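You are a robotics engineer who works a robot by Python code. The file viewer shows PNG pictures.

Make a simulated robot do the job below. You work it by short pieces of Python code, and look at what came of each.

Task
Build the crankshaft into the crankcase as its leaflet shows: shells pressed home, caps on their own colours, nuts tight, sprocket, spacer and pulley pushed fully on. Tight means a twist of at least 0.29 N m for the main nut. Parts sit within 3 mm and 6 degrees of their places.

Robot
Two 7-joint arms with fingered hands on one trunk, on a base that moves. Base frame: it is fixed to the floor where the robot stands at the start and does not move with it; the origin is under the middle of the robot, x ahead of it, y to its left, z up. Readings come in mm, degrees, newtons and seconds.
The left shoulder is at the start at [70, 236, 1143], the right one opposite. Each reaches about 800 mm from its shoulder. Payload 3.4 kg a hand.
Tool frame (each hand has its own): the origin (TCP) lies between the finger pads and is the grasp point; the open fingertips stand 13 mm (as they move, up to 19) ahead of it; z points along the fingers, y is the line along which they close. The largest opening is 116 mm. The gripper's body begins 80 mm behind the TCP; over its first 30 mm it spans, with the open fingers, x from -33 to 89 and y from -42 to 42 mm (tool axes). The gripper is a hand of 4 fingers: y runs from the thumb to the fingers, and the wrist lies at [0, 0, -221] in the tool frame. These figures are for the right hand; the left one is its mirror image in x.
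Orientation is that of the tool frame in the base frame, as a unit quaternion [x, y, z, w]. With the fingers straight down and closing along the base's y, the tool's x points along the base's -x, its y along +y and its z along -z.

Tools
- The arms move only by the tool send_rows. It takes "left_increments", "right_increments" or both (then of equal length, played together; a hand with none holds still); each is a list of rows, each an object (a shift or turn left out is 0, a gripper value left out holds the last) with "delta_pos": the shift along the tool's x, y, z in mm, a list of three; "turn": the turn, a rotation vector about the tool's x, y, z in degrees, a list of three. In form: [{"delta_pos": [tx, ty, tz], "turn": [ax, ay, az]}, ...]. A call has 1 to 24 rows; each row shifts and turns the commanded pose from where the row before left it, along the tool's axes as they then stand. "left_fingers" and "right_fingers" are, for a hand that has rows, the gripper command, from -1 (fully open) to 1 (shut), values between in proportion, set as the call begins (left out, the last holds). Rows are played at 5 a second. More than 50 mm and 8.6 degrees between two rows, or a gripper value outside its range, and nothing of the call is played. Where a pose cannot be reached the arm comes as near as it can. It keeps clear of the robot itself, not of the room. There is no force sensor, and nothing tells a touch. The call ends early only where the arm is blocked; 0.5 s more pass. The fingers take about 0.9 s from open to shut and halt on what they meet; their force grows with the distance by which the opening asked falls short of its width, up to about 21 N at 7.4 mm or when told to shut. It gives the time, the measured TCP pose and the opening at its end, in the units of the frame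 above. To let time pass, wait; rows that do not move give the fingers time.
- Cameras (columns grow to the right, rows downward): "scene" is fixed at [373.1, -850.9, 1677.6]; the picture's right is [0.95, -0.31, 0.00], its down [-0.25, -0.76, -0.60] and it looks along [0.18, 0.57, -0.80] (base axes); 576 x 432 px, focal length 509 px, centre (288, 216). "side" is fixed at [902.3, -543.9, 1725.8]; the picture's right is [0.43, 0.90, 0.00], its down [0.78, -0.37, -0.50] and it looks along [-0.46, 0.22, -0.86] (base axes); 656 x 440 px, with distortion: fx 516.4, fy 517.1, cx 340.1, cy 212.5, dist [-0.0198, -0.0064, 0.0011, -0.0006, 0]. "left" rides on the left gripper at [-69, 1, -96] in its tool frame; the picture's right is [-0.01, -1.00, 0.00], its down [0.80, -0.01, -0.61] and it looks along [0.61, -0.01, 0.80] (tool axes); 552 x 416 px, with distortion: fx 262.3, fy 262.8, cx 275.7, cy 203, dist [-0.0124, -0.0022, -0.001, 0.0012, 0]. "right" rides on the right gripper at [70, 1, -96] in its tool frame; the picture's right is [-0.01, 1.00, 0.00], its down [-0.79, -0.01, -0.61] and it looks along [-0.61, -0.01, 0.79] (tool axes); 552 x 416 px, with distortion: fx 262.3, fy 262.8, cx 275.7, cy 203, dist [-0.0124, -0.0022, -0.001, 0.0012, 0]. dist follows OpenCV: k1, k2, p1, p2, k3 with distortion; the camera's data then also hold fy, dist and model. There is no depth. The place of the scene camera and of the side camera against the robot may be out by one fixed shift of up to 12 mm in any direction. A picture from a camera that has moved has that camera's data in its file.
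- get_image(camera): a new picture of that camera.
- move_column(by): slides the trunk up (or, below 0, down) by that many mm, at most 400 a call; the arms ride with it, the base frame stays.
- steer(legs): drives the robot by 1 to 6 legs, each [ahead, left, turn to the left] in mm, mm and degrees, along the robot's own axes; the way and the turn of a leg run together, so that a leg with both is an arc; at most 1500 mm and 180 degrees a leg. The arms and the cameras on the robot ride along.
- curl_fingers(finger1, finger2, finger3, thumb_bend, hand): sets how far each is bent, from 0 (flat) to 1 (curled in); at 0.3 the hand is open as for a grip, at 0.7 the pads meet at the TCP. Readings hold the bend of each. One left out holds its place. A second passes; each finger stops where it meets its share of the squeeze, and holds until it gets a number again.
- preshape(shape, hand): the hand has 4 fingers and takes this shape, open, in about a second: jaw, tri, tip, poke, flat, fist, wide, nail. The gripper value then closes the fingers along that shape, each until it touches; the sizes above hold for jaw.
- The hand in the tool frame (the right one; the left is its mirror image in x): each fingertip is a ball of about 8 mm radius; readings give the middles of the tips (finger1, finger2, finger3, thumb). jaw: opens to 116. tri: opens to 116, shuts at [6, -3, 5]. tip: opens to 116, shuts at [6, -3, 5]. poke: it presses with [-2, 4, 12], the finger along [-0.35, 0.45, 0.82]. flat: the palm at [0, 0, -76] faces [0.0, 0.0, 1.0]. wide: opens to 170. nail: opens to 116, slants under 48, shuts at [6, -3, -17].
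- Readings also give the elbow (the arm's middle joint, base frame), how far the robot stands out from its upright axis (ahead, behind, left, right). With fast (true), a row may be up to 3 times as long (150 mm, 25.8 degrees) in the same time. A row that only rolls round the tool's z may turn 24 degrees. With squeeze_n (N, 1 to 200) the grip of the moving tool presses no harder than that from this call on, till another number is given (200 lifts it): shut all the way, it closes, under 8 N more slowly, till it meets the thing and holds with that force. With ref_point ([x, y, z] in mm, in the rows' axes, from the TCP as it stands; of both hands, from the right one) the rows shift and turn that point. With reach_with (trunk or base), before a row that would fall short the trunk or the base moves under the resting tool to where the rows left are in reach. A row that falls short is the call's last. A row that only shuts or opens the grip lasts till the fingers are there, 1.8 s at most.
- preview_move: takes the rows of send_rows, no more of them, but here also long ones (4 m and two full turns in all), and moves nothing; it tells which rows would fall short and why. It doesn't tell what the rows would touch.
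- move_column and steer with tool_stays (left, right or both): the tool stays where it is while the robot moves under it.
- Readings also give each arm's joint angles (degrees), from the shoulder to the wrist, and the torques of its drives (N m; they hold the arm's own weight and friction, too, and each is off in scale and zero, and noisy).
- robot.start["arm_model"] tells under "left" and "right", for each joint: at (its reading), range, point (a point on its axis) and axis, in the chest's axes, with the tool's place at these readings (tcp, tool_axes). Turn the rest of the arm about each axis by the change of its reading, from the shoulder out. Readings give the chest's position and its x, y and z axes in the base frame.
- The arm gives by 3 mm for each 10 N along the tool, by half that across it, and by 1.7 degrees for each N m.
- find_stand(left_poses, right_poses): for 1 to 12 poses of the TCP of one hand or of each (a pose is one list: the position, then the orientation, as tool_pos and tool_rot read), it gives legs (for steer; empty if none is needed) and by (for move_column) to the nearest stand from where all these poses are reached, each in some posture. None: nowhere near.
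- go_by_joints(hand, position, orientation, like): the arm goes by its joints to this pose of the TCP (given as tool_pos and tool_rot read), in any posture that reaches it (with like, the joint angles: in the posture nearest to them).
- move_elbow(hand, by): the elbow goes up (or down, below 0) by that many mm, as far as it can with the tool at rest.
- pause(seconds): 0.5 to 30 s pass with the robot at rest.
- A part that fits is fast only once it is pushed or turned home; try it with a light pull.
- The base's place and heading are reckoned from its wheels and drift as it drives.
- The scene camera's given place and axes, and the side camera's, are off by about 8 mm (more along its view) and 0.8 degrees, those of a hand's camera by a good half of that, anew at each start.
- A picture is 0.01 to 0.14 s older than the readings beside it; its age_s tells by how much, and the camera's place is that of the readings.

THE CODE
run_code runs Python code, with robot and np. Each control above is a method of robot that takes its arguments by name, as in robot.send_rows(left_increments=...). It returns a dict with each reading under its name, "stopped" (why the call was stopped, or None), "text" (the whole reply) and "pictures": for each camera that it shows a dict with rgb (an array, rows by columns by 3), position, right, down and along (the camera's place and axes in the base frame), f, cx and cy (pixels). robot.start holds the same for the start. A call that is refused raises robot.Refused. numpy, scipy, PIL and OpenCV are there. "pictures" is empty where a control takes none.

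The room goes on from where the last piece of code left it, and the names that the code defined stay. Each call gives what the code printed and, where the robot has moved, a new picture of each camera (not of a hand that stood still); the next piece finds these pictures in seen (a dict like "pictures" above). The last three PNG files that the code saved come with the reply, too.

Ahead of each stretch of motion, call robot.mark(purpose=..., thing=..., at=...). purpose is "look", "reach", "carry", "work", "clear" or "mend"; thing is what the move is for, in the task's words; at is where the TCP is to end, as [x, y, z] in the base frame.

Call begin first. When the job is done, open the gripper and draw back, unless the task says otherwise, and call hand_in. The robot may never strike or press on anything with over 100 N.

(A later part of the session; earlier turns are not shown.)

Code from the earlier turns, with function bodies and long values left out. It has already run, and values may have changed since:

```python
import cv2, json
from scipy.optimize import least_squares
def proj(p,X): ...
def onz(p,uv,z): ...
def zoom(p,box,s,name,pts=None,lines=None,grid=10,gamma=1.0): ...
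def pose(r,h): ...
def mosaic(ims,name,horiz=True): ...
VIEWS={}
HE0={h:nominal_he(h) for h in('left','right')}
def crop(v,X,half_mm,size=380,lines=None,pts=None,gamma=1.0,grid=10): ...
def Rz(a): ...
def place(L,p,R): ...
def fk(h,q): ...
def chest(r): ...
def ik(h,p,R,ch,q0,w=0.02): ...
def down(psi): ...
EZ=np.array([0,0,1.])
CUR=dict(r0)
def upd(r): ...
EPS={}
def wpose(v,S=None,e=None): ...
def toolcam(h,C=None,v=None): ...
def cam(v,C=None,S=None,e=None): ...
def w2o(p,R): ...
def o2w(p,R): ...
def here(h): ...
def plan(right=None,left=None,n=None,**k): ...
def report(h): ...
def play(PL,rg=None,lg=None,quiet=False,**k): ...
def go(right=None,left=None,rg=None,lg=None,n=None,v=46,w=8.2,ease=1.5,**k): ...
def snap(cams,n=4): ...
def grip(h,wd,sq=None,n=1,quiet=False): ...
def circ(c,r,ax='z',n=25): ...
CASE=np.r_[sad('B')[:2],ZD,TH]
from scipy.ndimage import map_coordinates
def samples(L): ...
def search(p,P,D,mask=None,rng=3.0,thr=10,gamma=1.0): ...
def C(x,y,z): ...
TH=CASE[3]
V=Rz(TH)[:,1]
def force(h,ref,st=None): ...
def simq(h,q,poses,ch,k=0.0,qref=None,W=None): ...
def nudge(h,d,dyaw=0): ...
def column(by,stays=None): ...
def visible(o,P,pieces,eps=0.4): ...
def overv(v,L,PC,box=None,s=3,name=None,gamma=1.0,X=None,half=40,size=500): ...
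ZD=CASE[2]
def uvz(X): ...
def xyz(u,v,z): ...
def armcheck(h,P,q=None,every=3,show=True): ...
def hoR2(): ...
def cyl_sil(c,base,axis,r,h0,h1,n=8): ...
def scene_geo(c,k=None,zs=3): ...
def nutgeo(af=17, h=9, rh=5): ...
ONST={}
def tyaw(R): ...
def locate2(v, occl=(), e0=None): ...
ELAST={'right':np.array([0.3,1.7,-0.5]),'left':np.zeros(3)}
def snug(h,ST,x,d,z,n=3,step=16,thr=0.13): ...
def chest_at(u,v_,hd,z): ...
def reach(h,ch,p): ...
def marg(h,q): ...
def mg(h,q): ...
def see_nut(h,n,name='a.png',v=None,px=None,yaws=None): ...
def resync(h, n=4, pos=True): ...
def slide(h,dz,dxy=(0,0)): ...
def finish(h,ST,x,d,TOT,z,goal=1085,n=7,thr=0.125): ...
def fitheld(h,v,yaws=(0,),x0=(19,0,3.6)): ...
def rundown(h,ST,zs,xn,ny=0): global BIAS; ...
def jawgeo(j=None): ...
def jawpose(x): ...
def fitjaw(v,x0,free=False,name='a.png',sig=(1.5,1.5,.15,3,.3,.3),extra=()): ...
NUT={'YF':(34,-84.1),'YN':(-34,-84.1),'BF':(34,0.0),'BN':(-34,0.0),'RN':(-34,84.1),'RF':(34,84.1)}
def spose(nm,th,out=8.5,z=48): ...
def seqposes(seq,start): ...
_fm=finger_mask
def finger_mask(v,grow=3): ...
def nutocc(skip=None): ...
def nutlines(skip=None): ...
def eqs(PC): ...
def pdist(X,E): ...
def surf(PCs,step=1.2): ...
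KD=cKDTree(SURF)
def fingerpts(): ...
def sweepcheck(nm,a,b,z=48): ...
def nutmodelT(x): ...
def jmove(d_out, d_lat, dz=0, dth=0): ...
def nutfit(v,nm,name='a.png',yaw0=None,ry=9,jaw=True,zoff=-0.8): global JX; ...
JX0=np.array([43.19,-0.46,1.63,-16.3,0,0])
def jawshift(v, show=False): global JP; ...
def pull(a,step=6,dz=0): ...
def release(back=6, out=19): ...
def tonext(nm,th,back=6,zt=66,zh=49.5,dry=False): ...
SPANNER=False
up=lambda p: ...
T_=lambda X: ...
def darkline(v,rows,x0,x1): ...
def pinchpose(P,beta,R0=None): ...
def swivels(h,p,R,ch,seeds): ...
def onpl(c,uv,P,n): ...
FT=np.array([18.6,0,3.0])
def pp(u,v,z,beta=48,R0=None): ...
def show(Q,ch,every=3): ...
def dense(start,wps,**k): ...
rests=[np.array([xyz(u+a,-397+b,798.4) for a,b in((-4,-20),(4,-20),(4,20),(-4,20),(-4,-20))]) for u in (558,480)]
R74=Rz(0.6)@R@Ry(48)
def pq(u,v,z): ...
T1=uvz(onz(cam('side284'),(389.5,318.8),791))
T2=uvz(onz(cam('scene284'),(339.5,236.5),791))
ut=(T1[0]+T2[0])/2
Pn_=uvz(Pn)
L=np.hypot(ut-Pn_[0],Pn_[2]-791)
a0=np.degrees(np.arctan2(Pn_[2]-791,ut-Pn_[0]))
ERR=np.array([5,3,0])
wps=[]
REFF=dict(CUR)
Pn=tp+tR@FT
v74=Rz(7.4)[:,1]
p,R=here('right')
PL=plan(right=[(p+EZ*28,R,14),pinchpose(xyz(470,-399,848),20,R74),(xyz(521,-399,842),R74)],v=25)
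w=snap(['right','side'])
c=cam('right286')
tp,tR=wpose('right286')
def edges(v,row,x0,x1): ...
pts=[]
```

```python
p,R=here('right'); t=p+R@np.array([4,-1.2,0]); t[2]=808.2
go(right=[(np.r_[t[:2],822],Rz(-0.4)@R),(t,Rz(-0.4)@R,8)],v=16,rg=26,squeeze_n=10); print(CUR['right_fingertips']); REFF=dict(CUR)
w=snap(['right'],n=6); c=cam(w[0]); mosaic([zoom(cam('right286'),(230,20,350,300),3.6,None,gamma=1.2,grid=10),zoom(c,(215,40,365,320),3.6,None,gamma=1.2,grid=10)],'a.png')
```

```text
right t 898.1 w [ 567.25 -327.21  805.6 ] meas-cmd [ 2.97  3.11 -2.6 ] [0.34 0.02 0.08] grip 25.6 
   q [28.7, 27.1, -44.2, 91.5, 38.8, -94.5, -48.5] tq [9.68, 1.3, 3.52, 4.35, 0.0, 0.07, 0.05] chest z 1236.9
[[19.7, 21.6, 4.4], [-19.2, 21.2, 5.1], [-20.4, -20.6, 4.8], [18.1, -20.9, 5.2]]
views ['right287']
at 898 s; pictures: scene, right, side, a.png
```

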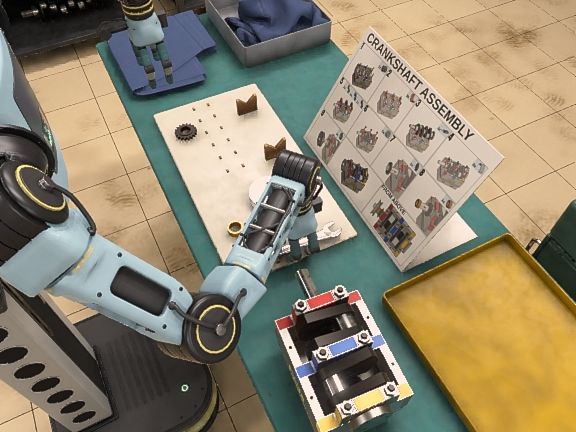

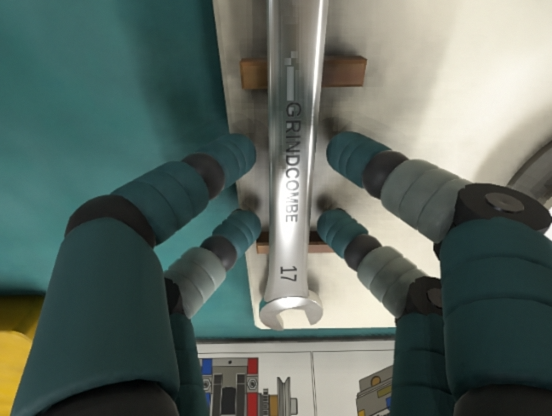

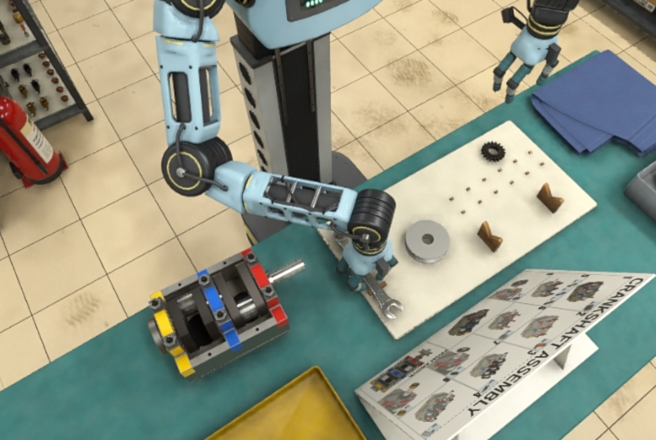

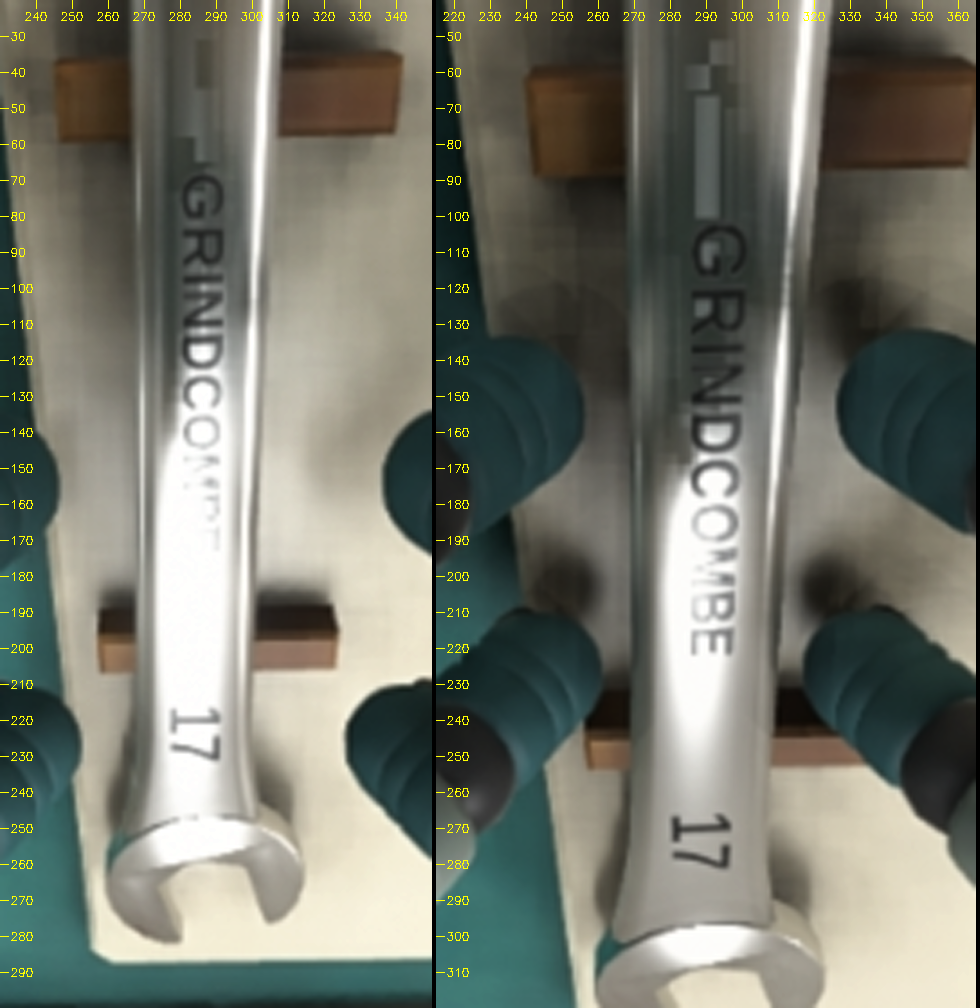

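```python
def sweep(v1,v2,box,zs,hp=2.0):
    c1,c2=cam(v1),cam(v2); G=[VIEWS[v]['pic']['rgb'].astype(np.float32).mean(2) for v in (v1,v2)]
    G=[g-cv2.GaussianBlur(g,(0,0),hp*k) for g,k in zip(G,(1,1.25))]
    uu,vv=np.meshgrid(np.arange(box[0],box[2],.7),np.arange(box[1],box[3],.7)); uv=np.c_[uu.ravel(),vv.ravel()]; a=map_coordinates(G[0],[uv[:,1]-.5,uv[:,0]-.5],order=1)
    D=np.array([onz(c1,q,0)-c1['position'] for q in uv]); out=[]
    for z in zs:
        X=c1['position']+D*((z-c1['position'][2])/D[:,2])[:,None]; u=proj(c2,X)
        out.append(max(np.corrcoef(a,map_coordinates(G[1],[u[:,1]-.5,u[:,0]-.5+s],order=1))[0,1] for s in np.arange(-2,2.1,.5)))
    k=int(np.argmax(out)); return round(zs[k],1),round(out[k],2)
zs=np.arange(790,812,.2)
for nm_,box in [('G R',(279,66,294,95)),('IND',(279,95,294,125)),('17',(276,214,293,233)),('rest near R',(315,52,343,62)),('rest near L',(244,53,262,63)),('rest far R',(303,200,318,209)),('rest far L',(256,201,266,210)),('throat',(272,252,302,270))]:
    print(nm_,sweep('right286','right287',box,zs))
print(wpose('right286')[0],wpose('right287')[0])
```

```text
G R (np.float64(807.4), np.float64(0.59))
IND (np.float64(807.0), np.float64(0.85))
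17 (np.float64(805.0), np.float64(0.94))
rest near R (np.float64(804.2), np.float64(0.79))
rest near L (np.float64(811.6), np.float64(0.58))
rest far R (np.float64(799.2), np.float64(0.97))
rest far L (np.float64(799.2), np.float64(0.93))
throat (np.float64(804.2), np.float64(0.82))
[ 570.76 -324.33  840.3 ] [ 568.   -326.9   805.58]
at 898 s; pictures: none, as the robot has not moved
```

```python
go(right=[nudge('right',(0,0,-1.2))],v=3)
z=o2w(*pose(CUR,'right'))[0][2]; print(z)
if 806.2<z<808.0:
    grip('right',0,sq=10)
w=snap(['right'],n=4); c=cam(w[0]); zoom(c,(215,40,365,340),3.4,'a.png',gamma=1.0,grid=10)
```

```text
right t 898.8 w [ 566.87 -325.51  807.5 ] meas-cmd [ 2.57  4.81 -1.9 ] [0.34 0.02 0.08] grip 25.8 
   q [28.9, 27.0, -44.2, 91.5, 38.8, -94.8, -48.4] tq [9.93, 1.94, 3.78, 4.92, 0.08, -0.1, 0.05] chest z 1236.9
807.5
right t 900.0 w [ 566.47 -325.7   807.2 ] meas-cmd [ 2.17  4.61 -2.2 ] [0.34 0.02 0.08] grip 13.8 
   q [28.8, 27.1, -44.2, 91.6, 38.8, -94.8, -48.3] tq [10.04, 1.75, 4.02, 5.13, 0.05, 0.02, 0.02] chest z 1236.9
   tips [[18.6, 14.1, 4.4], [-20.2, 12.8, 5.1], [-18.4, -15.1, 5.5], [18.0, -13.9, 4.4]]
views ['right288']
at 900 s; pictures: scene, right, side, a.png
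```

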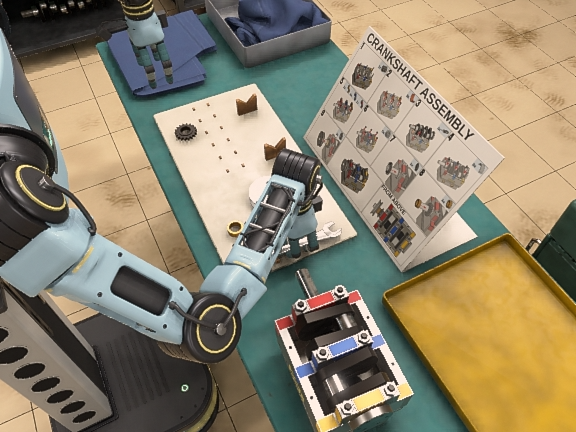

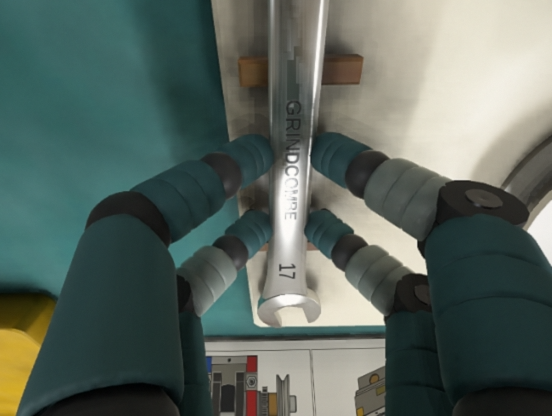

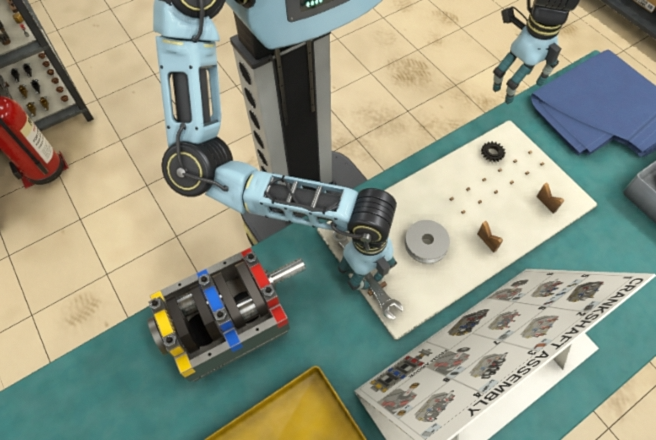

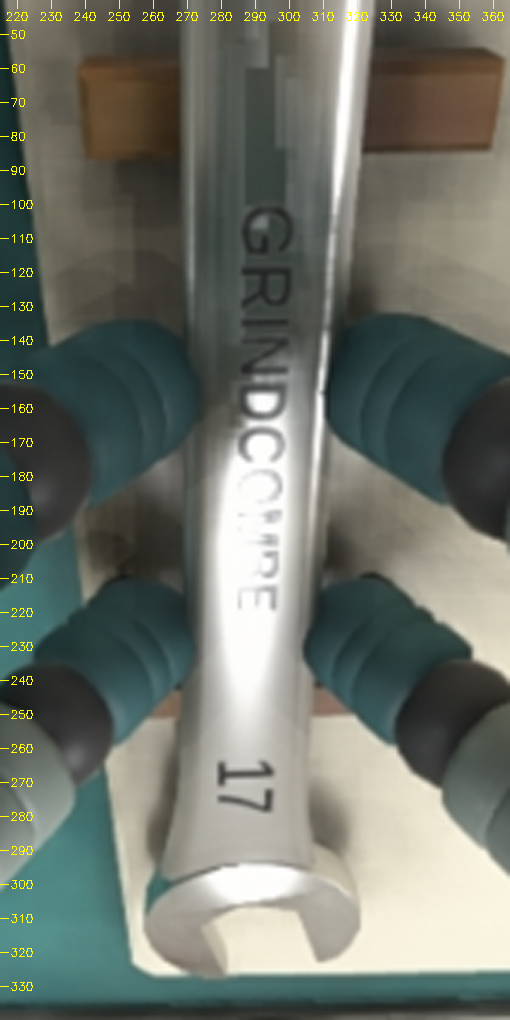

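```python
SPAN1=dict(cmd=here('right'),meas=o2w(*pose(CUR,'right')),view='right288')
go(right=[nudge('right',(0,0,-0.01))+(0.005,),nudge('right',(0,0,-22))],v=8,rg=0,squeeze_n=14); print(CUR['right_fingertips'])
w=snap(['right'],n=6); mosaic([zoom(cam(v),(235,120,345,340),4.5,None,gamma=1.0,grid=10) for v in ('right288',w[0])],'a.png')
```

```text
right t 901.9 w [ 567.46 -326.72  829.7 ] meas-cmd [ 3.17  3.61 -1.7 ] [0.34 0.02 0.08] grip 14.6 
   q [29.8, 27.8, -43.1, 94.6, 40.1, -98.0, -47.5] tq [11.18, 1.79, 4.42, 4.65, 0.1, -0.1, 0.03] chest z 1236.9
[[18.6, 14.1, 4.4], [-20.2, 12.8, 5.1], [-18.8, -15.4, 4.0], [18.0, -13.9, 4.4]]
views ['right289']
at 902 s; pictures: scene, right, side, a.png
```

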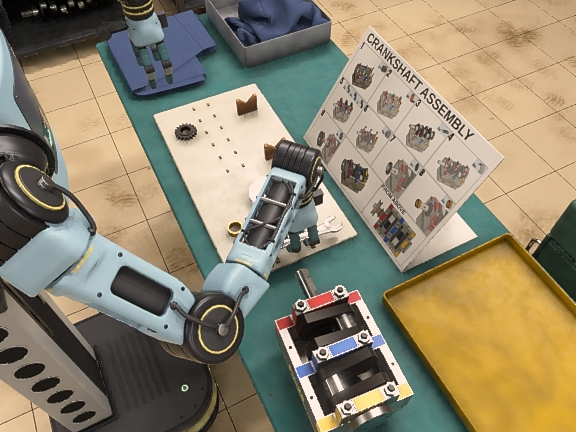

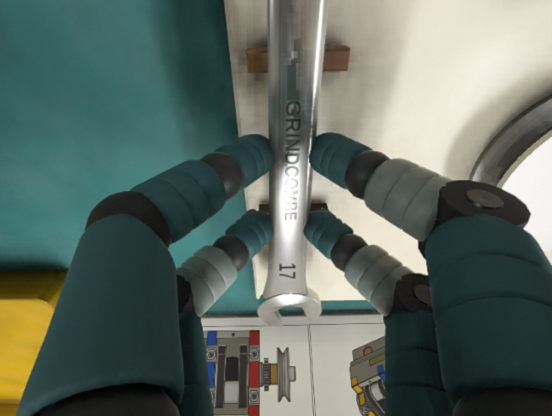

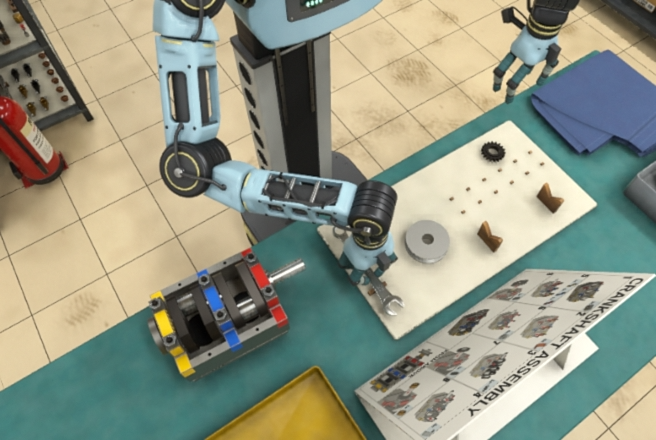

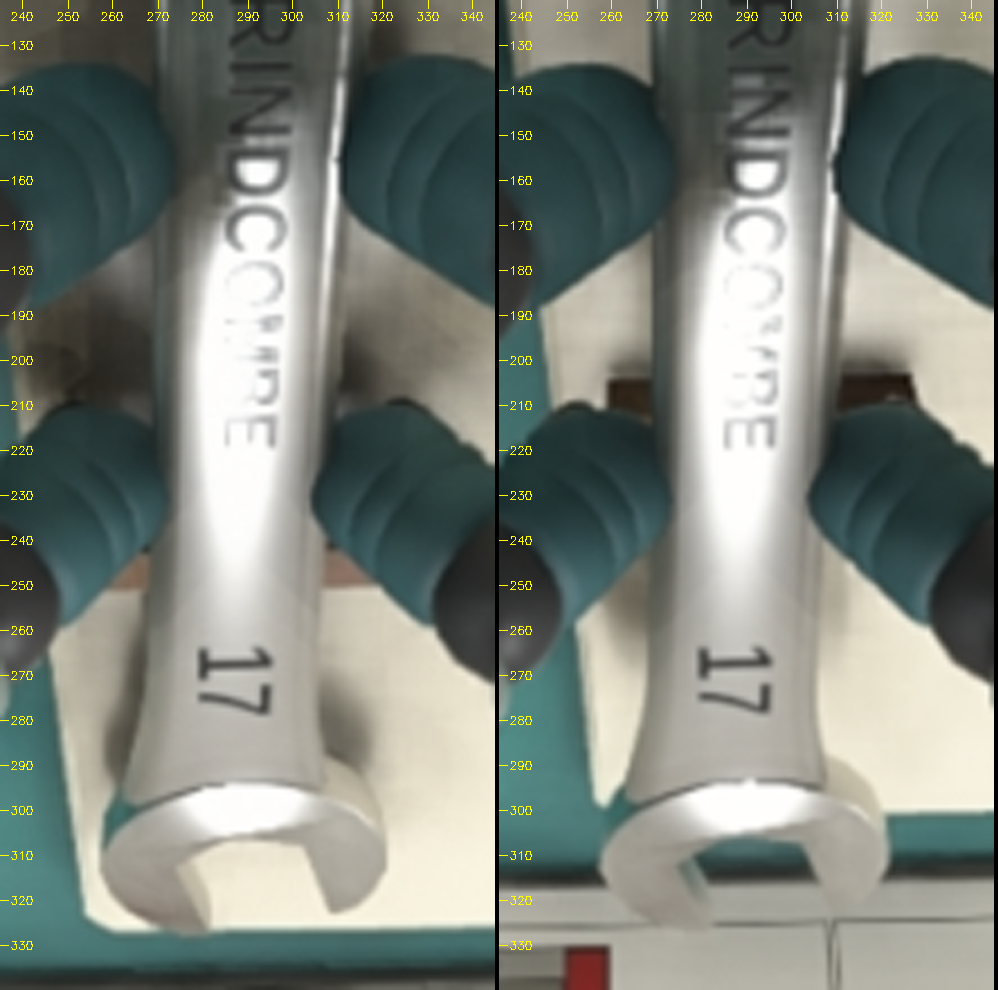

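```python
tc0=toolcam('right',v='right256'); jp0,jR0=jawpose(JX0)
# outline of the head's top face, from the close picture of the first grip
ol=np.array([(241,25),(232,33),(226,48),(224,62),(226,80),(232,97),(243,114),(258,127),(275,134),(292,135.5),(310,132),(328,122),(343,104),(352,82),(355.5,60),(353,38),(345,19),(331,4),(318,-2)])
OL=(np.array([onz(tc0,q,1.6) for q in ol])-jp0)@jR0
IN=(np.array([onz(tc0,q,1.6) for q in [(243,27),(264,93.5),(290,99.5),(298,98.5),(319.5,76),(309.5,5)]])-jp0)@jR0
print(OL[:,:2].round(1).tolist()); print(IN[:,:2].round(1).tolist())
def headT(x,under=False):
    p_,R_=jawpose(x); L=[OL,np.concatenate([np.linspace(a,b,5)[:-1] for a,b in zip(IN[:-1],IN[1:])]+[IN[-1:]])]
    if under: L+=[l+[0,0,8] for l in L]
    return place(L,p_,R_)
tc=toolcam('right',v='right288')
a,b=onz(tc,(274,312.7),1.1),onz(tc,(302.3,308),1.1); print(a,b,np.linalg.norm(a-b),np.degrees(np.arctan2(*(b-a)[1::-1])))
x=np.r_[(a+b)/2,180-16.5,0,0]
def fithead(v,x0,sig=(1.5,1,.3,1.0),rngs=(2.5,1.5,1.2),name=None,mask=None):
    tc=toolcam('right',v=v); tc['rgb']=VIEWS[v]['pic']['rgb']; z0=np.array(x0[:4],float); z=z0.copy(); sg=np.array(sig); m=lambda z:headT(np.r_[z,x0[4:]])
    for rg in rngs:
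        P,D=samples(m(z)); i,u,n=search(tc,P,D,mask,rg,6,1.0)
        def res(q):
            r=((proj(tc,samples(m(q))[0][i])-u)*n).sum(1)/0.4; return np.r_[np.sign(r)*np.sqrt(np.log1p(r**2)),(q-z0)/sg]
        z=least_squares(res,z,x_scale=sg).x
    x=np.r_[z,x0[4:]]; print('head',x,'n',len(i))
    if name: mosaic([zoom(tc,(250,280,330,340),8,None,grid=10),zoom(tc,(250,280,330,340),8,None,grid=10,lines=[proj(tc,l) for l in headT(x)])],name)
    return x
J1=fithead('right288',x,name='a.png'); J2=fithead('right289',J1,name='b.png')
```

```text
[[19.2, -9.3], [18.2, -12.3], [15.3, -15.3], [12.2, -17.3], [7.5, -18.7], [2.4, -18.8], [-3.6, -17.5], [-9.2, -14.2], [-13.2, -9.4], [-15.4, -4.0], [-16.0, 2.2], [-14.3, 8.7], [-9.9, 14.3], [-4.1, 17.8], [1.6, 19.5], [7.3, 19.5], [12.3, 18.0], [16.6, 15.0], [18.8, 12.0]]
[[18.6, -8.9], [0.4, -8.9], [-3.7, -1.6], [-4.1, 0.9], [0.4, 8.7], [18.0, 9.5]]
[-83.31  -7.76   1.1 ] [-78.26   8.88   1.1 ] 17.39352905637411 73.0963486347636
head [-80.75   0.34   1.42 163.38   0.     0.  ] n 36
head [-80.71   0.59   1.59 163.36   0.     0.  ] n 32
at 902 s; pictures: a.png, b.png
```

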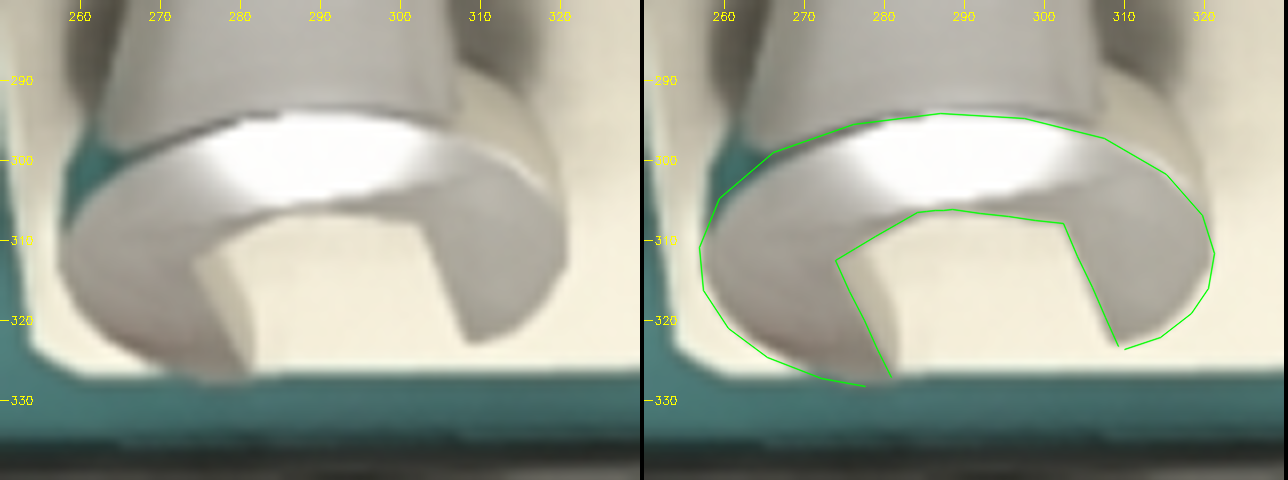

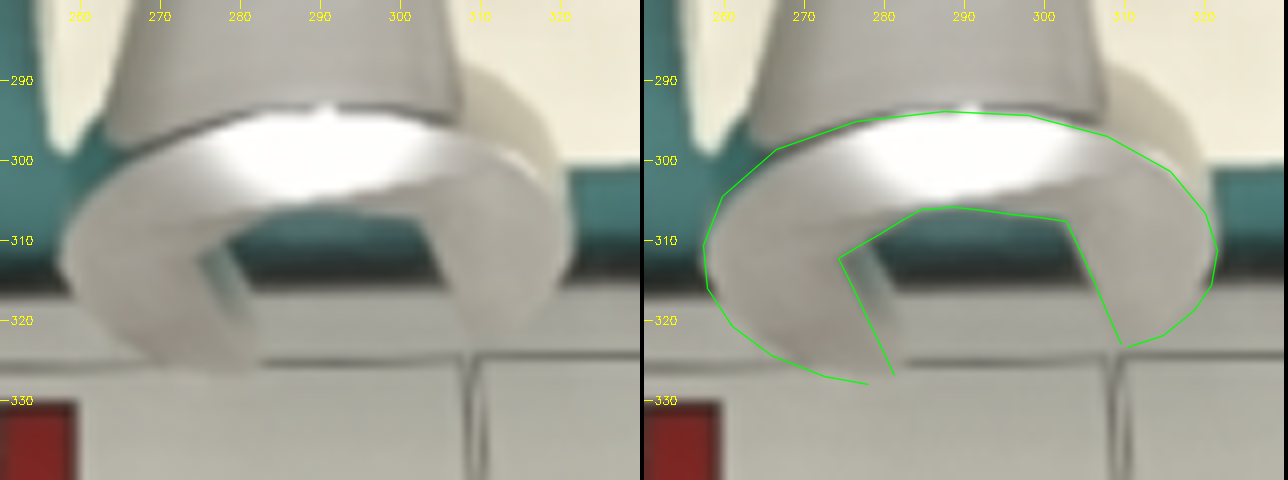

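```python
JX=np.array([-80.7,0.45,1.4,163.4,0,0]); JX1=JX.copy()
def spose(nm,th,out=8.0,z=48):
    R=down(TH+th+180); jp,jR=jawpose(JX1); t=jp+jR[:,0]*out; t[2]=0
    return C(*NUT[nm],z)-V*0.5*(nm[0]!='R')-R@t,R
SP=jawpose(JX1)[0]+jawpose(JX1)[1][:,0]*8; SP[2]=0
def tour(seq,start,zt=76):
    P=[]; lab=[]; cur=start
    for nm,a in seq:
        up=lambda p:np.r_[p[:2],ZD+zt]
        p1,R1=spose(nm,a,29,48); a0=(tyaw(cur[1])-TH-180); d=(a-a0+180)%360-180
        W=dense(cur,[(up(cur[0]),cur[1]),(up(p1),R1),(p1,R1)],v=30); P+=W; lab+=['']*(len(W)-1)+[nm+' hover']
        for b in np.linspace(a,a-42,6): P.append(spose(nm,b)); lab.append('')
        lab[-1]=nm+' end'; cur=spose(nm,a-38,29,48); P.append(cur); lab.append('')
    return P,lab
chw=o2w(*chest(CUR)); print('elbow now',uvz(o2w(np.array(CUR['right_elbow']),np.eye(3))[0]))
seq=[('YN',200),('RN',127.2),('RF',98.2),('BF',52.6),('YF',12.9)]
P,lab=tour(seq,here('right'))
for dz in (0,60):
    ch=(chw[0]+EZ*dz,chw[1]); Q=np.array(simq('right',CUR['right_joint angles'],[here('right')]*3+P,ch))[3:]
    print('dz',dz,'min margin',min(mg('right',q) for q in Q),'at',np.argmin([mg('right',q) for q in Q]),Q[np.argmin([mg('right',q) for q in Q])].round())
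    for i,(l,q) in enumerate(zip(lab,Q)):
        if l or i in (3,6,9,12): print('  ',i,l,q.round().astype(int),'elbow',uvz(ch[0]+ch[1]@fk('right',q)[2][3][0]).round())
```

```text
elbow now [ 280.82 -588.9  1026.4 ]
dz 0 min margin 0.0 at 4 [  39.   29.  -37.  106.   49. -115.  -42.]
   3  [  36   29  -38  104   47 -113  -44] elbow [ 302. -592. 1050.]
   6  [  38   38  -35  112   57 -115  -42] elbow [ 298. -630. 1074.]
   9  [  25   56  -23  122   66 -111  -51] elbow [ 234. -697. 1101.]
   12  [-11  75   9 127  77 -97 -63] elbow [ 157. -745. 1166.]
   21 YN hover [ -42   48   55  112   63 -105 -118] elbow [  42. -702. 1103.]
   27 YN end [ -33   44   45  124   59 -111  -65] elbow [  59. -688. 1073.]
   39 RN hover [  -2   52   -8  141   58 -112   15] elbow [ 164. -694. 1067.]
   45 RN end [  16   43  -17  124   53 -115   49] elbow [ 223. -659. 1048.]
   52 RF hover [  30   45  -30  114   57 -111   39] elbow [ 264. -660. 1073.]
   58 RF end [  37   37  -26   95   49 -112   66] elbow [ 294. -631. 1072.]
   66 BF hover [  36   43  -22   90   51 -109   60] elbow [ 282. -656. 1086.]
   72 BF end [  39   42  -15   75   45 -108   86] elbow [ 293. -653. 1094.]
   80 YF hover [  48   44  -18   57   44 -103   71] elbow [ 308. -660. 1123.]
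   86 YF end [  47   48  -10   51   39 -101  102] elbow [ 297. -675. 1130.]
dz 60 min margin 0.0 at 44 [   3.   29.  -10.  122.   33. -115.   27.]
   3  [  32   29  -41   99   43 -104  -46] elbow [ 286. -593. 1097.]
   6  [  30   36  -35  109   49 -110  -47] elbow [ 275. -624. 1110.]
   9  [  17   53  -23  119   57 -104  -55] elbow [ 216. -689. 1138.]
   12  [-12  71   0 123  68 -90 -65] elbow [ 153. -740. 1207.]
   21 YN hover [ -49   50   48  108   64  -91 -117] elbow [  33. -706. 1177.]
   27 YN end [-40  46  38 119  57 -97 -64] elbow [  44. -693. 1147.]
   39 RN hover [ -11   41   -8  136   40 -110    3] elbow [ 127. -657. 1087.]
   45 RN end [   5   27   -9  120   31 -115   34] elbow [ 187. -601. 1056.]
   52 RF hover [  17   32  -20  110   39 -111   27] elbow [ 233. -616. 1079.]
   58 RF end [  26   24  -14   91   30 -111   54] elbow [ 274. -582. 1083.]
   66 BF hover [  27   29   -8   86   32 -109   49] elbow [ 271. -607. 1095.]
   72 BF end [  33   28    1   70   24 -106   75] elbow [ 294. -604. 1111.]
   80 YF hover [ 43  33   0  51  24 -99  63] elbow [ 316. -624. 1149.]
   86 YF end [ 44  37   9  44  19 -96  93] elbow [ 311. -643. 1163.]
at 902 s; pictures: none, as the robot has not moved
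```

```python
p,R=here('right')
for seed in ([35,50,-55,95,60,-85,-45],[38,70,-65,95,75,-70,-50],[38,85,-75,95,85,-55,-60]):
    q0,e=ik('right',p,R,chw,np.array(seed,float),w=0.01); print(q0.round(),e,'elbow',uvz(chw[0]+chw[1]@fk('right',q0)[2][3][0]).round())
    Q=np.array(simq('right',q0,P,chw)); k=np.argmin([mg('right',q) for q in Q]); print('  min margin',round(mg('right',Q[k])),k,Q[k].round())
    for i,(l,q) in enumerate(zip(lab,Q)):
        if l: print('  ',i,l,q.round().astype(int),'elbow',uvz(chw[0]+chw[1]@fk('right',q)[2][3][0]).round())
```

```text
[ 41.  36. -60.  95.  53. -90. -40.] 0.0008622985242945733 elbow [ 305. -618. 1071.]
  min margin 1 36 [ 22.  96. -33. 143.  84. -79.  13.]
   21 YN hover [  36  121  -71  112  105  -54 -113] elbow [  81. -730. 1340.]
   27 YN end [ 30 119 -61 124  99 -54 -54] elbow [  97. -732. 1342.]
   39 RN hover [ 21  77 -36 141  72 -90  25] elbow [ 192. -742. 1176.]
   45 RN end [  30   60  -36  124   67 -102   58] elbow [ 237. -707. 1119.]
   52 RF hover [  38   52  -41  114   64 -104   43] elbow [ 270. -681. 1107.]
   58 RF end [  43   45  -38   95   59 -105   71] elbow [ 297. -656. 1102.]
   66 BF hover [  42   51  -34   90   61 -103   64] elbow [ 282. -678. 1115.]
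   72 BF end [  44   50  -29   75   57 -102   91] elbow [ 289. -676. 1121.]
   80 YF hover [ 52  50 -31  57  55 -98  75] elbow [ 303. -675. 1140.]
   86 YF end [ 50  54 -24  51  53 -97 106] elbow [ 289. -689. 1147.]
[ 50.  40. -72.  95.  60. -84. -36.] 0.0019591417399103758 elbow [ 321. -629. 1100.]
  min margin 1 36 [ 47.  94. -58. 143.  83. -82.  13.]
   21 YN hover [  50  119  -79  112   99  -61 -112] elbow [  63. -735. 1312.]
   27 YN end [ 48 116 -73 124  93 -62 -53] elbow [  78. -740. 1308.]
   39 RN hover [ 45  81 -60 141  74 -85  27] elbow [ 199. -745. 1201.]
   45 RN end [ 49  68 -58 124  74 -92  62] elbow [ 246. -721. 1166.]
   52 RF hover [ 53  59 -60 114  72 -95  47] elbow [ 279. -698. 1152.]
   58 RF end [ 56  53 -57  95  70 -96  75] elbow [ 302. -678. 1146.]
   66 BF hover [ 55  59 -55  90  72 -94  68] elbow [ 284. -697. 1157.]
   72 BF end [ 56  58 -52  75  71 -93  96] elbow [ 287. -696. 1160.]
   80 YF hover [ 60  56 -52  57  70 -92  78] elbow [ 300. -689. 1169.]
   86 YF end [ 59  60 -48  51  70 -91 109] elbow [ 283. -703. 1174.]
[ 57.  41. -81.  95.  64. -80. -33.] 0.00305449509795719 elbow [ 331. -632. 1119.]
  min margin 1 36 [ 60.  93. -70. 143.  83. -82.  13.]
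   21 YN hover [  60  118  -85  112   95  -65 -111] elbow [  53. -737. 1292.]
   27 YN end [ 59 115 -81 124  90 -67 -53] elbow [  68. -743. 1288.]
   39 RN hover [ 57  82 -73 141  75 -84  28] elbow [ 202. -746. 1210.]
   45 RN end [ 60  70 -71 124  77 -88  63] elbow [ 251. -724. 1186.]
   52 RF hover [ 63  61 -71 114  76 -90  48] elbow [ 283. -703. 1175.]
   58 RF end [ 64  55 -69  95  76 -91  77] elbow [ 306. -685. 1170.]
   66 BF hover [ 64  61 -67  90  78 -89  69] elbow [ 286. -702. 1179.]
   72 BF end [ 64  61 -65  75  78 -89  97] elbow [ 288. -702. 1181.]
   80 YF hover [ 67  58 -65  57  77 -88  80] elbow [ 299. -694. 1185.]
   86 YF end [ 66  63 -63  51  78 -87 110] elbow [ 282. -707. 1189.]
at 902 s; pictures: none, as the robot has not moved
```

```python
upd(robot.move_elbow(hand='right',by=65)); report('right'); print(CUR['right_elbow'],CUR['right_fingertips'])
p,R=here('right'); p1,R1=spose('YN',200,30,76)
PL=plan(right=[(np.r_[p[:2],940],R),(p+(p1-p)*0.2+EZ*(992-(p+(p1-p)*0.2)[2]),R),(p1+EZ*12,R1),(p1,R1)],v=32,ease=2.5)
Q=armcheck('right',PL['right'],every=4); print(min(mg('right',q) for q in Q))
def headclear(P):
    jp,jR=jawpose(JX1); Hh=np.r_[OL,IN,OL+[0,0,8],IN+[0,0,8]]@jR.T+jp; Hn=np.array([[x,y,9] for x in np.linspace(-60,112,18) for y in(-9,9)]); FPn=fingerpts(); o=[]
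    for p,R in P:
        p,R=o2w(p,R); f=lambda S:KD.query((S[:,:3]@R.T+p-CASE[:3])@Rz(TH))[0]
        o.append('%.0f/%.0f'%(min(f(Hh).min(),f(Hn).min()),(f(FPn)-FPn[:,3]).min()))
    print('spanner/finger clearance',' '.join(o))
headclear(PL['right'])
robot.mark(purpose='reach',thing='spanner onto the yellow near main nut',at=w2o(*spose('YN',200))[0].round().tolist())
play(PL); print(CUR['right_fingertips'])
w=snap(['right']); v=w[0]
```

```text
right t 903.2 w [ 567.46 -326.72  829.8 ] meas-cmd [ 3.17  3.61 -1.6 ] [ 0.34  0.14 -0.38] grip 14.6 
   q [48.1, 38.1, -68.5, 94.6, 57.9, -85.8, -36.1] tq [11.96, 2.3, 5.35, 3.27, 0.1, 0.06, 0.04] chest z 1234.0
[401.5, -573.7, 1087.3] [[18.6, 14.1, 4.4], [-20.2, 12.8, 5.1], [-18.8, -15.4, 4.0], [18.0, -13.9, 4.4]]
0 [ 48  39 -68  97  58 -87 -36] elbow [ 318 -629 1091] wrist [ 517 -400 1059] tcp [ 517 -400  838]
4 [ 55  44 -62 107  68 -99 -33] elbow [ 324 -649 1124] wrist [ 512 -411 1161] tcp [ 512 -411  939]
8 [ 53  67 -53 122  79 -99 -40] elbow [ 256 -721 1171] wrist [ 466 -504 1212] tcp [ 466 -504  991]
12 [ 46  98 -53 128  90 -81 -64] elbow [ 145 -755 1258] wrist [ 412 -615 1211] tcp [ 412 -614  990]
16 [ 48 119 -66 122  99 -68 -95] elbow [  72 -736 1317] wrist [ 357 -725 1210] tcp [ 357 -725  988]
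20 [  49  123  -74  114  103  -64 -113] elbow [  55 -729 1323] wrist [ 326 -790 1197] tcp [ 326 -790  975]
13.8559468838599
spanner/finger clearance 181/121 173/117 164/115 159/118 150/115 135/104 113/92 92/80 70/60 49/40 34/30 32/27 31/29 35/29 31/36 30/45 34/48 29/58 25/69 22/74 19/74
right t 908.6 w [ 426.2  -738.85  971.3 ] meas-cmd [ 1.54  2.28 -4.02] [ 0.34  0.07 -0.44] grip 14.6 
   q [48.1, 122.2, -73.6, 114.3, 102.4, -63.4, -111.7] tq [1.6, 8.75, 5.49, -0.74, -0.03, 0.02, 0.04] chest z 1236.4
[[18.6, 14.1, 4.4], [-20.2, 12.8, 5.1], [-18.8, -15.4, 4.0], [18.0, -13.9, 4.4]]
views ['right290']
at 909 s; pictures: scene, right, side
```

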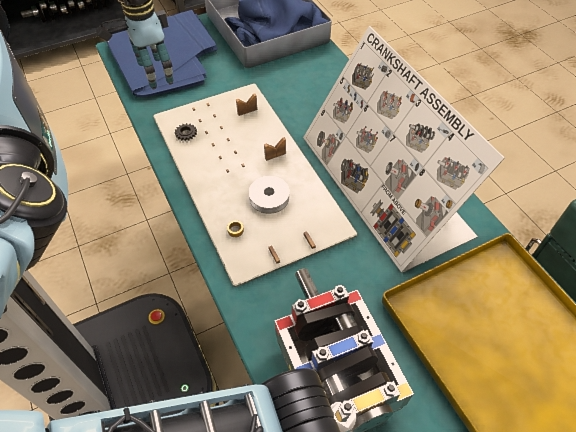

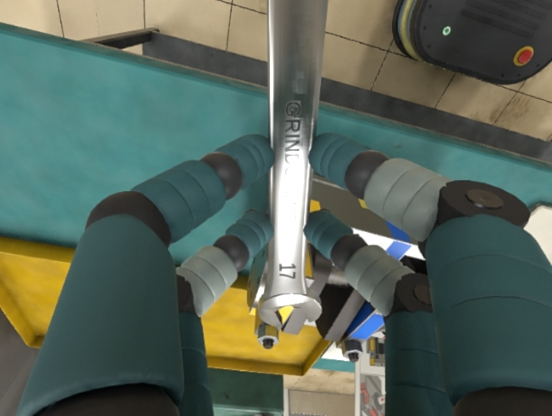

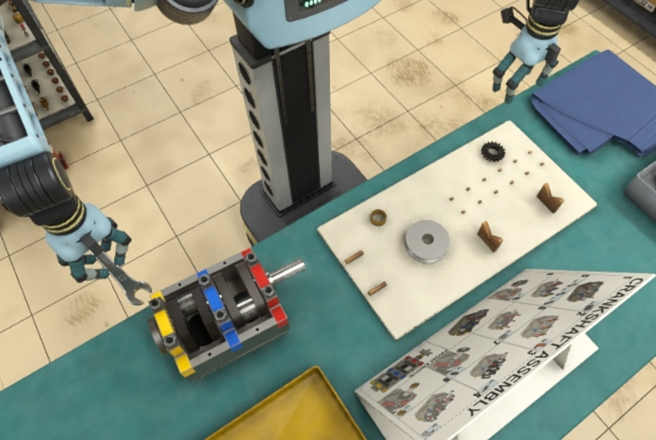

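```python
def spmask(v,J=None):
    tc=toolcam('right',v=v); J=JX if J is None else J; m=np.zeros((416,552),np.uint8); p_,R_=jawpose(J)
    ring=np.r_[OL,IN[::-1]]
    for dz in (0,2,4,6,8): cv2.fillPoly(m,[proj(tc,(ring+[0,0,dz])@R_.T+p_).round().astype(np.int32)],255)
    cv2.fillPoly(m,[np.array([(266,0),(328,0),(317,150),(310,230),(309,295),(263,299),(269,240),(269,150)],np.int32)],255)
    return m
def finger_mask(v,grow=3):
    h=VIEWS[v]['cam']; m=_fm(v,grow)
    if h not in HE0: return m
    if SPANNER and h=='right':
        m[345:]=m[344][None]; m[345:,:225]=255; m[345:,385:]=255
        m=np.maximum(m,cv2.dilate(spmask(v),np.ones((2*grow+1,2*grow+1),np.uint8)))
    return m
SPANNER=True
v='right290'; ELAST['right']=np.zeros(3)
for e0 in ([0,0,0],[4,-4,0],[-4,4,0],[4,4,0],[-4,-4,0]): locate2(v,nutocc(),e0)
c=cam(v,e=np.zeros(6)); EPS[v]=np.zeros(6)
overv(v,scene_geo(c['position'])[0]+nutlines(),list(scene_geo(c['position'])[1])+nutocc(),box=(230,160,440,380),s=4.8,name='a.png',gamma=.7)
```

```text
Traceback (most recent call last):
  File "code360", line 16, in <module>
    for e0 in ([0,0,0],[4,-4,0],[-4,4,0],[4,4,0],[-4,-4,0]): locate2(v,nutocc(),e0)
                                                             ~~~~~~~^^^^^^^^^^^^^^^
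  File "code233", line 3, in locate2
    best=None; c0=cam(v,e=np.zeros(6))['position']; L,PC=scene_geo(c0); P,D=samples(L); vi=np.where(visible(c0,P,list(PC)+list(occl)))[0]; P,D=P[vi],D[vi]; fm=finger_mask(v,2)
                                                         ~~~~~~~~~^^^^
  File "code126", line 10, in scene_geo
    KLw,KPw=crankW(k); L=place(case_edges(),CASE[:3],Rz(TH))+KLw
                               ~~~~~~~~~~^^
  File "code34", line 51, in case_edges
    L.append(arc(D['R'],y+s*D['bw'],195,345,9))
             ~~~^^^^^^^^^^^^^^^^^^^^^^^^^^^^^^
TypeError: 'list' object is not callable
at 909 s; pictures: none, as the robot has not moved
```

```python
import linecache, re, ast
defs={}
for k in sorted([k for k in linecache.cache if re.match(r'code\d+$',str(k))],key=lambda s:int(s[4:])):
    src=''.join(linecache.cache[k][2])
    try: tr=ast.parse(src)
    except Exception: continue
    for nd in tr.body:
        if isinstance(nd,ast.FunctionDef): defs[nd.name]=(k,ast.get_source_segment(src,nd))
bad=[n for n in defs if not callable(globals().get(n))]; print(bad)
for n in bad: print(defs[n][0],defs[n][1][:300])
```

```text
['arc', 'seq', 'last']
code8 def arc(r,y,a0=180,a1=360,n=25):
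    t=np.radians(np.linspace(a0,a1,n)); return np.c_[r*np.cos(t),np.full(n,y),r*np.sin(t)]
code94 def seq(start,wps,**k):
    f,N=path(start,wps,**k); return [f((i+1)/N) for i in range(N)]
code232 def last(h,ST,x,d,TOT,z,goal=1100):
    rebias(h,ST,d,1.0); c1=cpt(ST,z); y1=x[3]; a=goal-TOT+6
    stroke(h,a,c1,sq=8,dyaw=lagof(x)); st=dict(CUR); w=snap([h],1)[0]
    p,R=here(h); play({h:[CMD[h],w2o(p+EZ*2,R),w2o(p+EZ*5,R)]},**{h[0]+'g':30})
    print('twist at the end %.2f'%twist(h,st),'side',w
at 909 s; pictures: none, as the robot has not moved
```

```python
exec(defs['arc'][1])
v='right290'; ELAST['right']=np.zeros(3)
for e0 in ([0,0,0],[4,-4,0],[-4,4,0],[4,4,0],[-4,-4,0]): locate2(v,nutocc(),e0)
c=cam(v,e=np.zeros(6)); EPS[v]=np.zeros(6)
overv(v,scene_geo(c['position'])[0]+nutlines(),list(scene_geo(c['position'])[1])+nutocc(),box=(230,160,440,380),s=4.8,name='a.png',gamma=.7)
```

```text
right290 score 63 eps [-0.99 -0.51 -0.82 -0.06  0.   -0.04]
tool in case [-132.96 -128.73   71.84] [ 0.28  0.12 19.51] cmd [-133.76 -130.51   76.  ]
right290 score 64 eps [-0.63 -0.82 -0.9  -0.05 -0.    0.09]
tool in case [-132.62 -129.07   71.76] [ 0.29  0.12 19.64] cmd [-133.76 -130.51   76.  ]
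right290 score 63 eps [-1.29 -0.31 -0.75 -0.08 -0.01 -0.13]
tool in case [-133.24 -128.52   71.91] [ 0.26  0.11 19.42] cmd [-133.76 -130.51   76.  ]
right290 score 64 eps [-0.66 -0.24 -1.02 -0.08 -0.01 -0.05]
tool in case [-132.61 -128.48   71.64] [ 0.26  0.12 19.5 ] cmd [-133.76 -130.51   76.  ]
right290 score 64 eps [-1.41 -0.88 -0.53 -0.05  0.01 -0.04]
tool in case [-133.39 -129.08   72.13] [ 0.29  0.13 19.51] cmd [-133.76 -130.51   76.  ]
at 909 s; pictures: a.png
```

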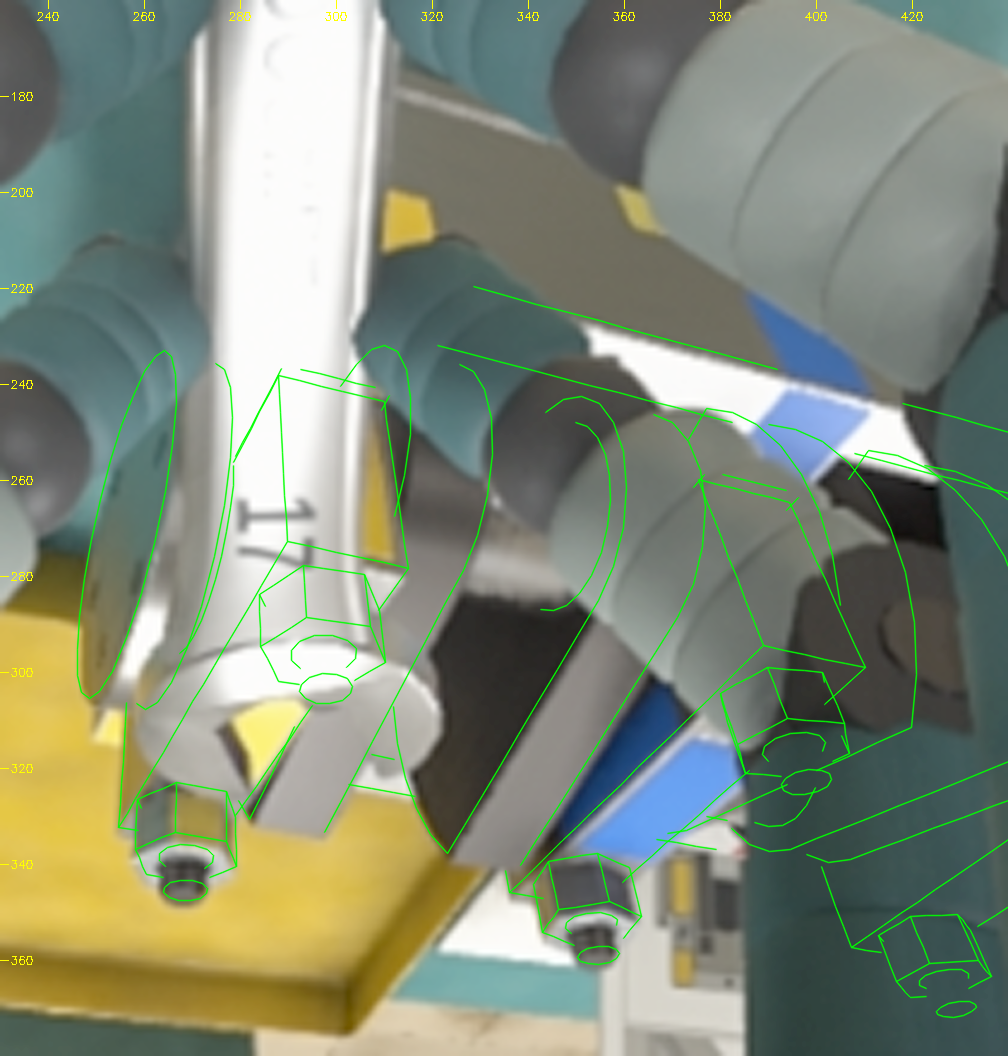

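```python
def nutfit(v,nm,name='a.png',yaw0=None,loc=True,head=True,sy=5):
    global JX
    if head: JX=fithead(v,JX,sig=(.5,1.2,.15,1.5),rngs=(2,1.3))
    st=NUT[nm]
    if loc: locate2(v,nutocc(),ELAST['right'])
    tc=toolcam('right',v=v); tc['rgb']=VIEWS[v]['pic']['rgb']; tp,tR=wpose(v); ty=tyaw(tR)-TH
    yaw=ONST[st][1] if yaw0 is None else yaw0; L0,P0=nutgeo(17,9.3,5.1)
    def mw(x):
        pc=C(st[0]+x[0],st[1]+x[1],44.8+x[2]); R=Rz(TH+x[3]); return place(L0,pc,R)+[circ([0,0,0],4.0,n=17)+pc+EZ*5.8]+cyl_sil(c['position'],pc,EZ,4.5,1,5.3),place(P0,pc,R),pc
    c=cam(v); x0=np.array([0,-0.5*(nm[0]!='R'),0,yaw]); x=x0.copy(); sig=np.array([.8,.8,.3,sy]); fm=cv2.dilate(spmask(v),np.ones((2,2),np.uint8))
    for rg in (2.5,1.8,1.2):
        L,PC,pc=mw(x); P,D=samples(L); stud=[np.r_[circ([0,0,0],4.3,n=12)+pc,circ([0,0,0],4.3,n=12)+pc+EZ*5.3]]
        vi=np.where(visible(c['position'],P,PC+stud,eps=0.15))[0]; i,u,n=search(c,P[vi],D[vi],fm,rg,7,0.8); i=vi[i]
        def res(z):
            r=((proj(c,samples(mw(z)[0])[0][i])-u)*n).sum(1)/0.4; return np.r_[np.sign(r)*np.sqrt(np.log1p(r**2)),(z-x0)/sig]
        x=least_squares(res,x,x_scale=sig).x
    L,PC,pc=mw(x); t=tR.T@(pc-tp); jp,jR=jawpose(JX); o=jR.T@(t-jp); jy=ty+180-JX[3]; dyaw=(x[3]-jy+30)%60-30
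    print(nm,'nut fit',x,'n',len(i),'| out %.2f lat %.2f underside z %.1f | nut-jaw yaw %.1f | nut yaw %.1f theta %.1f'%(o[0],o[1],44.8+x[2]+o[2]-8,dyaw,x[3]%60,(ty+180)%360))
    if name:
        P,D=samples(L); seg=np.concatenate([np.stack([l[:-1],l[1:]],1) for l in L]); vi=visible(c['position'],P,PC,eps=0.15); box=(250,280,335,355)
        mosaic([zoom(c,box,7.5,None,gamma=.75,grid=10),zoom(c,box,7.5,None,gamma=.75,grid=10,lines=[proj(c,l) for l in seg[vi]]+[proj(tc,l) for l in headT(JX)])],name)
    return dict(out=o[0],lat=o[1],dyaw=dyaw,nyaw=x[3]%60,uz=44.8+x[2]+o[2]-8,x=x,t=t)
ELAST['right']=np.array([-0.9,-0.5,-0.8])
p,R=here('right'); t=p+Rz(TH)@np.array([-0.6,-1.3,0]); t[2]=ZD+51.5
go(right=[(t,Rz(0.4)@R)],v=10)
v=snap(['right'])[0]; r=nutfit(v,'YN')
```

```text
right t 909.9 w [ 424.71 -738.53  947.7 ] meas-cmd [ 0.54  3.92 -3.12] [ 0.31  0.19 -0.37] grip 14.6 
   q [47.0, 120.0, -76.5, 113.4, 100.6, -59.7, -111.5] tq [1.63, 8.12, 5.13, -0.97, -0.03, 0.04, 0.05] chest z 1236.4
views ['right291']
head [-80.37   0.98   1.51 163.11   0.     0.  ] n 37
right291 score 83 eps [-0.47 -1.18 -1.04  0.02 -0.02 -0.11]
tool in case [-134.02 -128.97   47.36] [ 0.36  0.18 20.02] cmd [-134.36 -131.81   51.5 ]
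YN nut fit [ 0.52 -0.69  0.07 37.1 ] n 59 | out 29.73 lat 2.66 underside z 37.7 | nut-jaw yaw 0.2 | nut yaw 37.1 theta 200.0
at 910 s; pictures: scene, right, side, a.png
```

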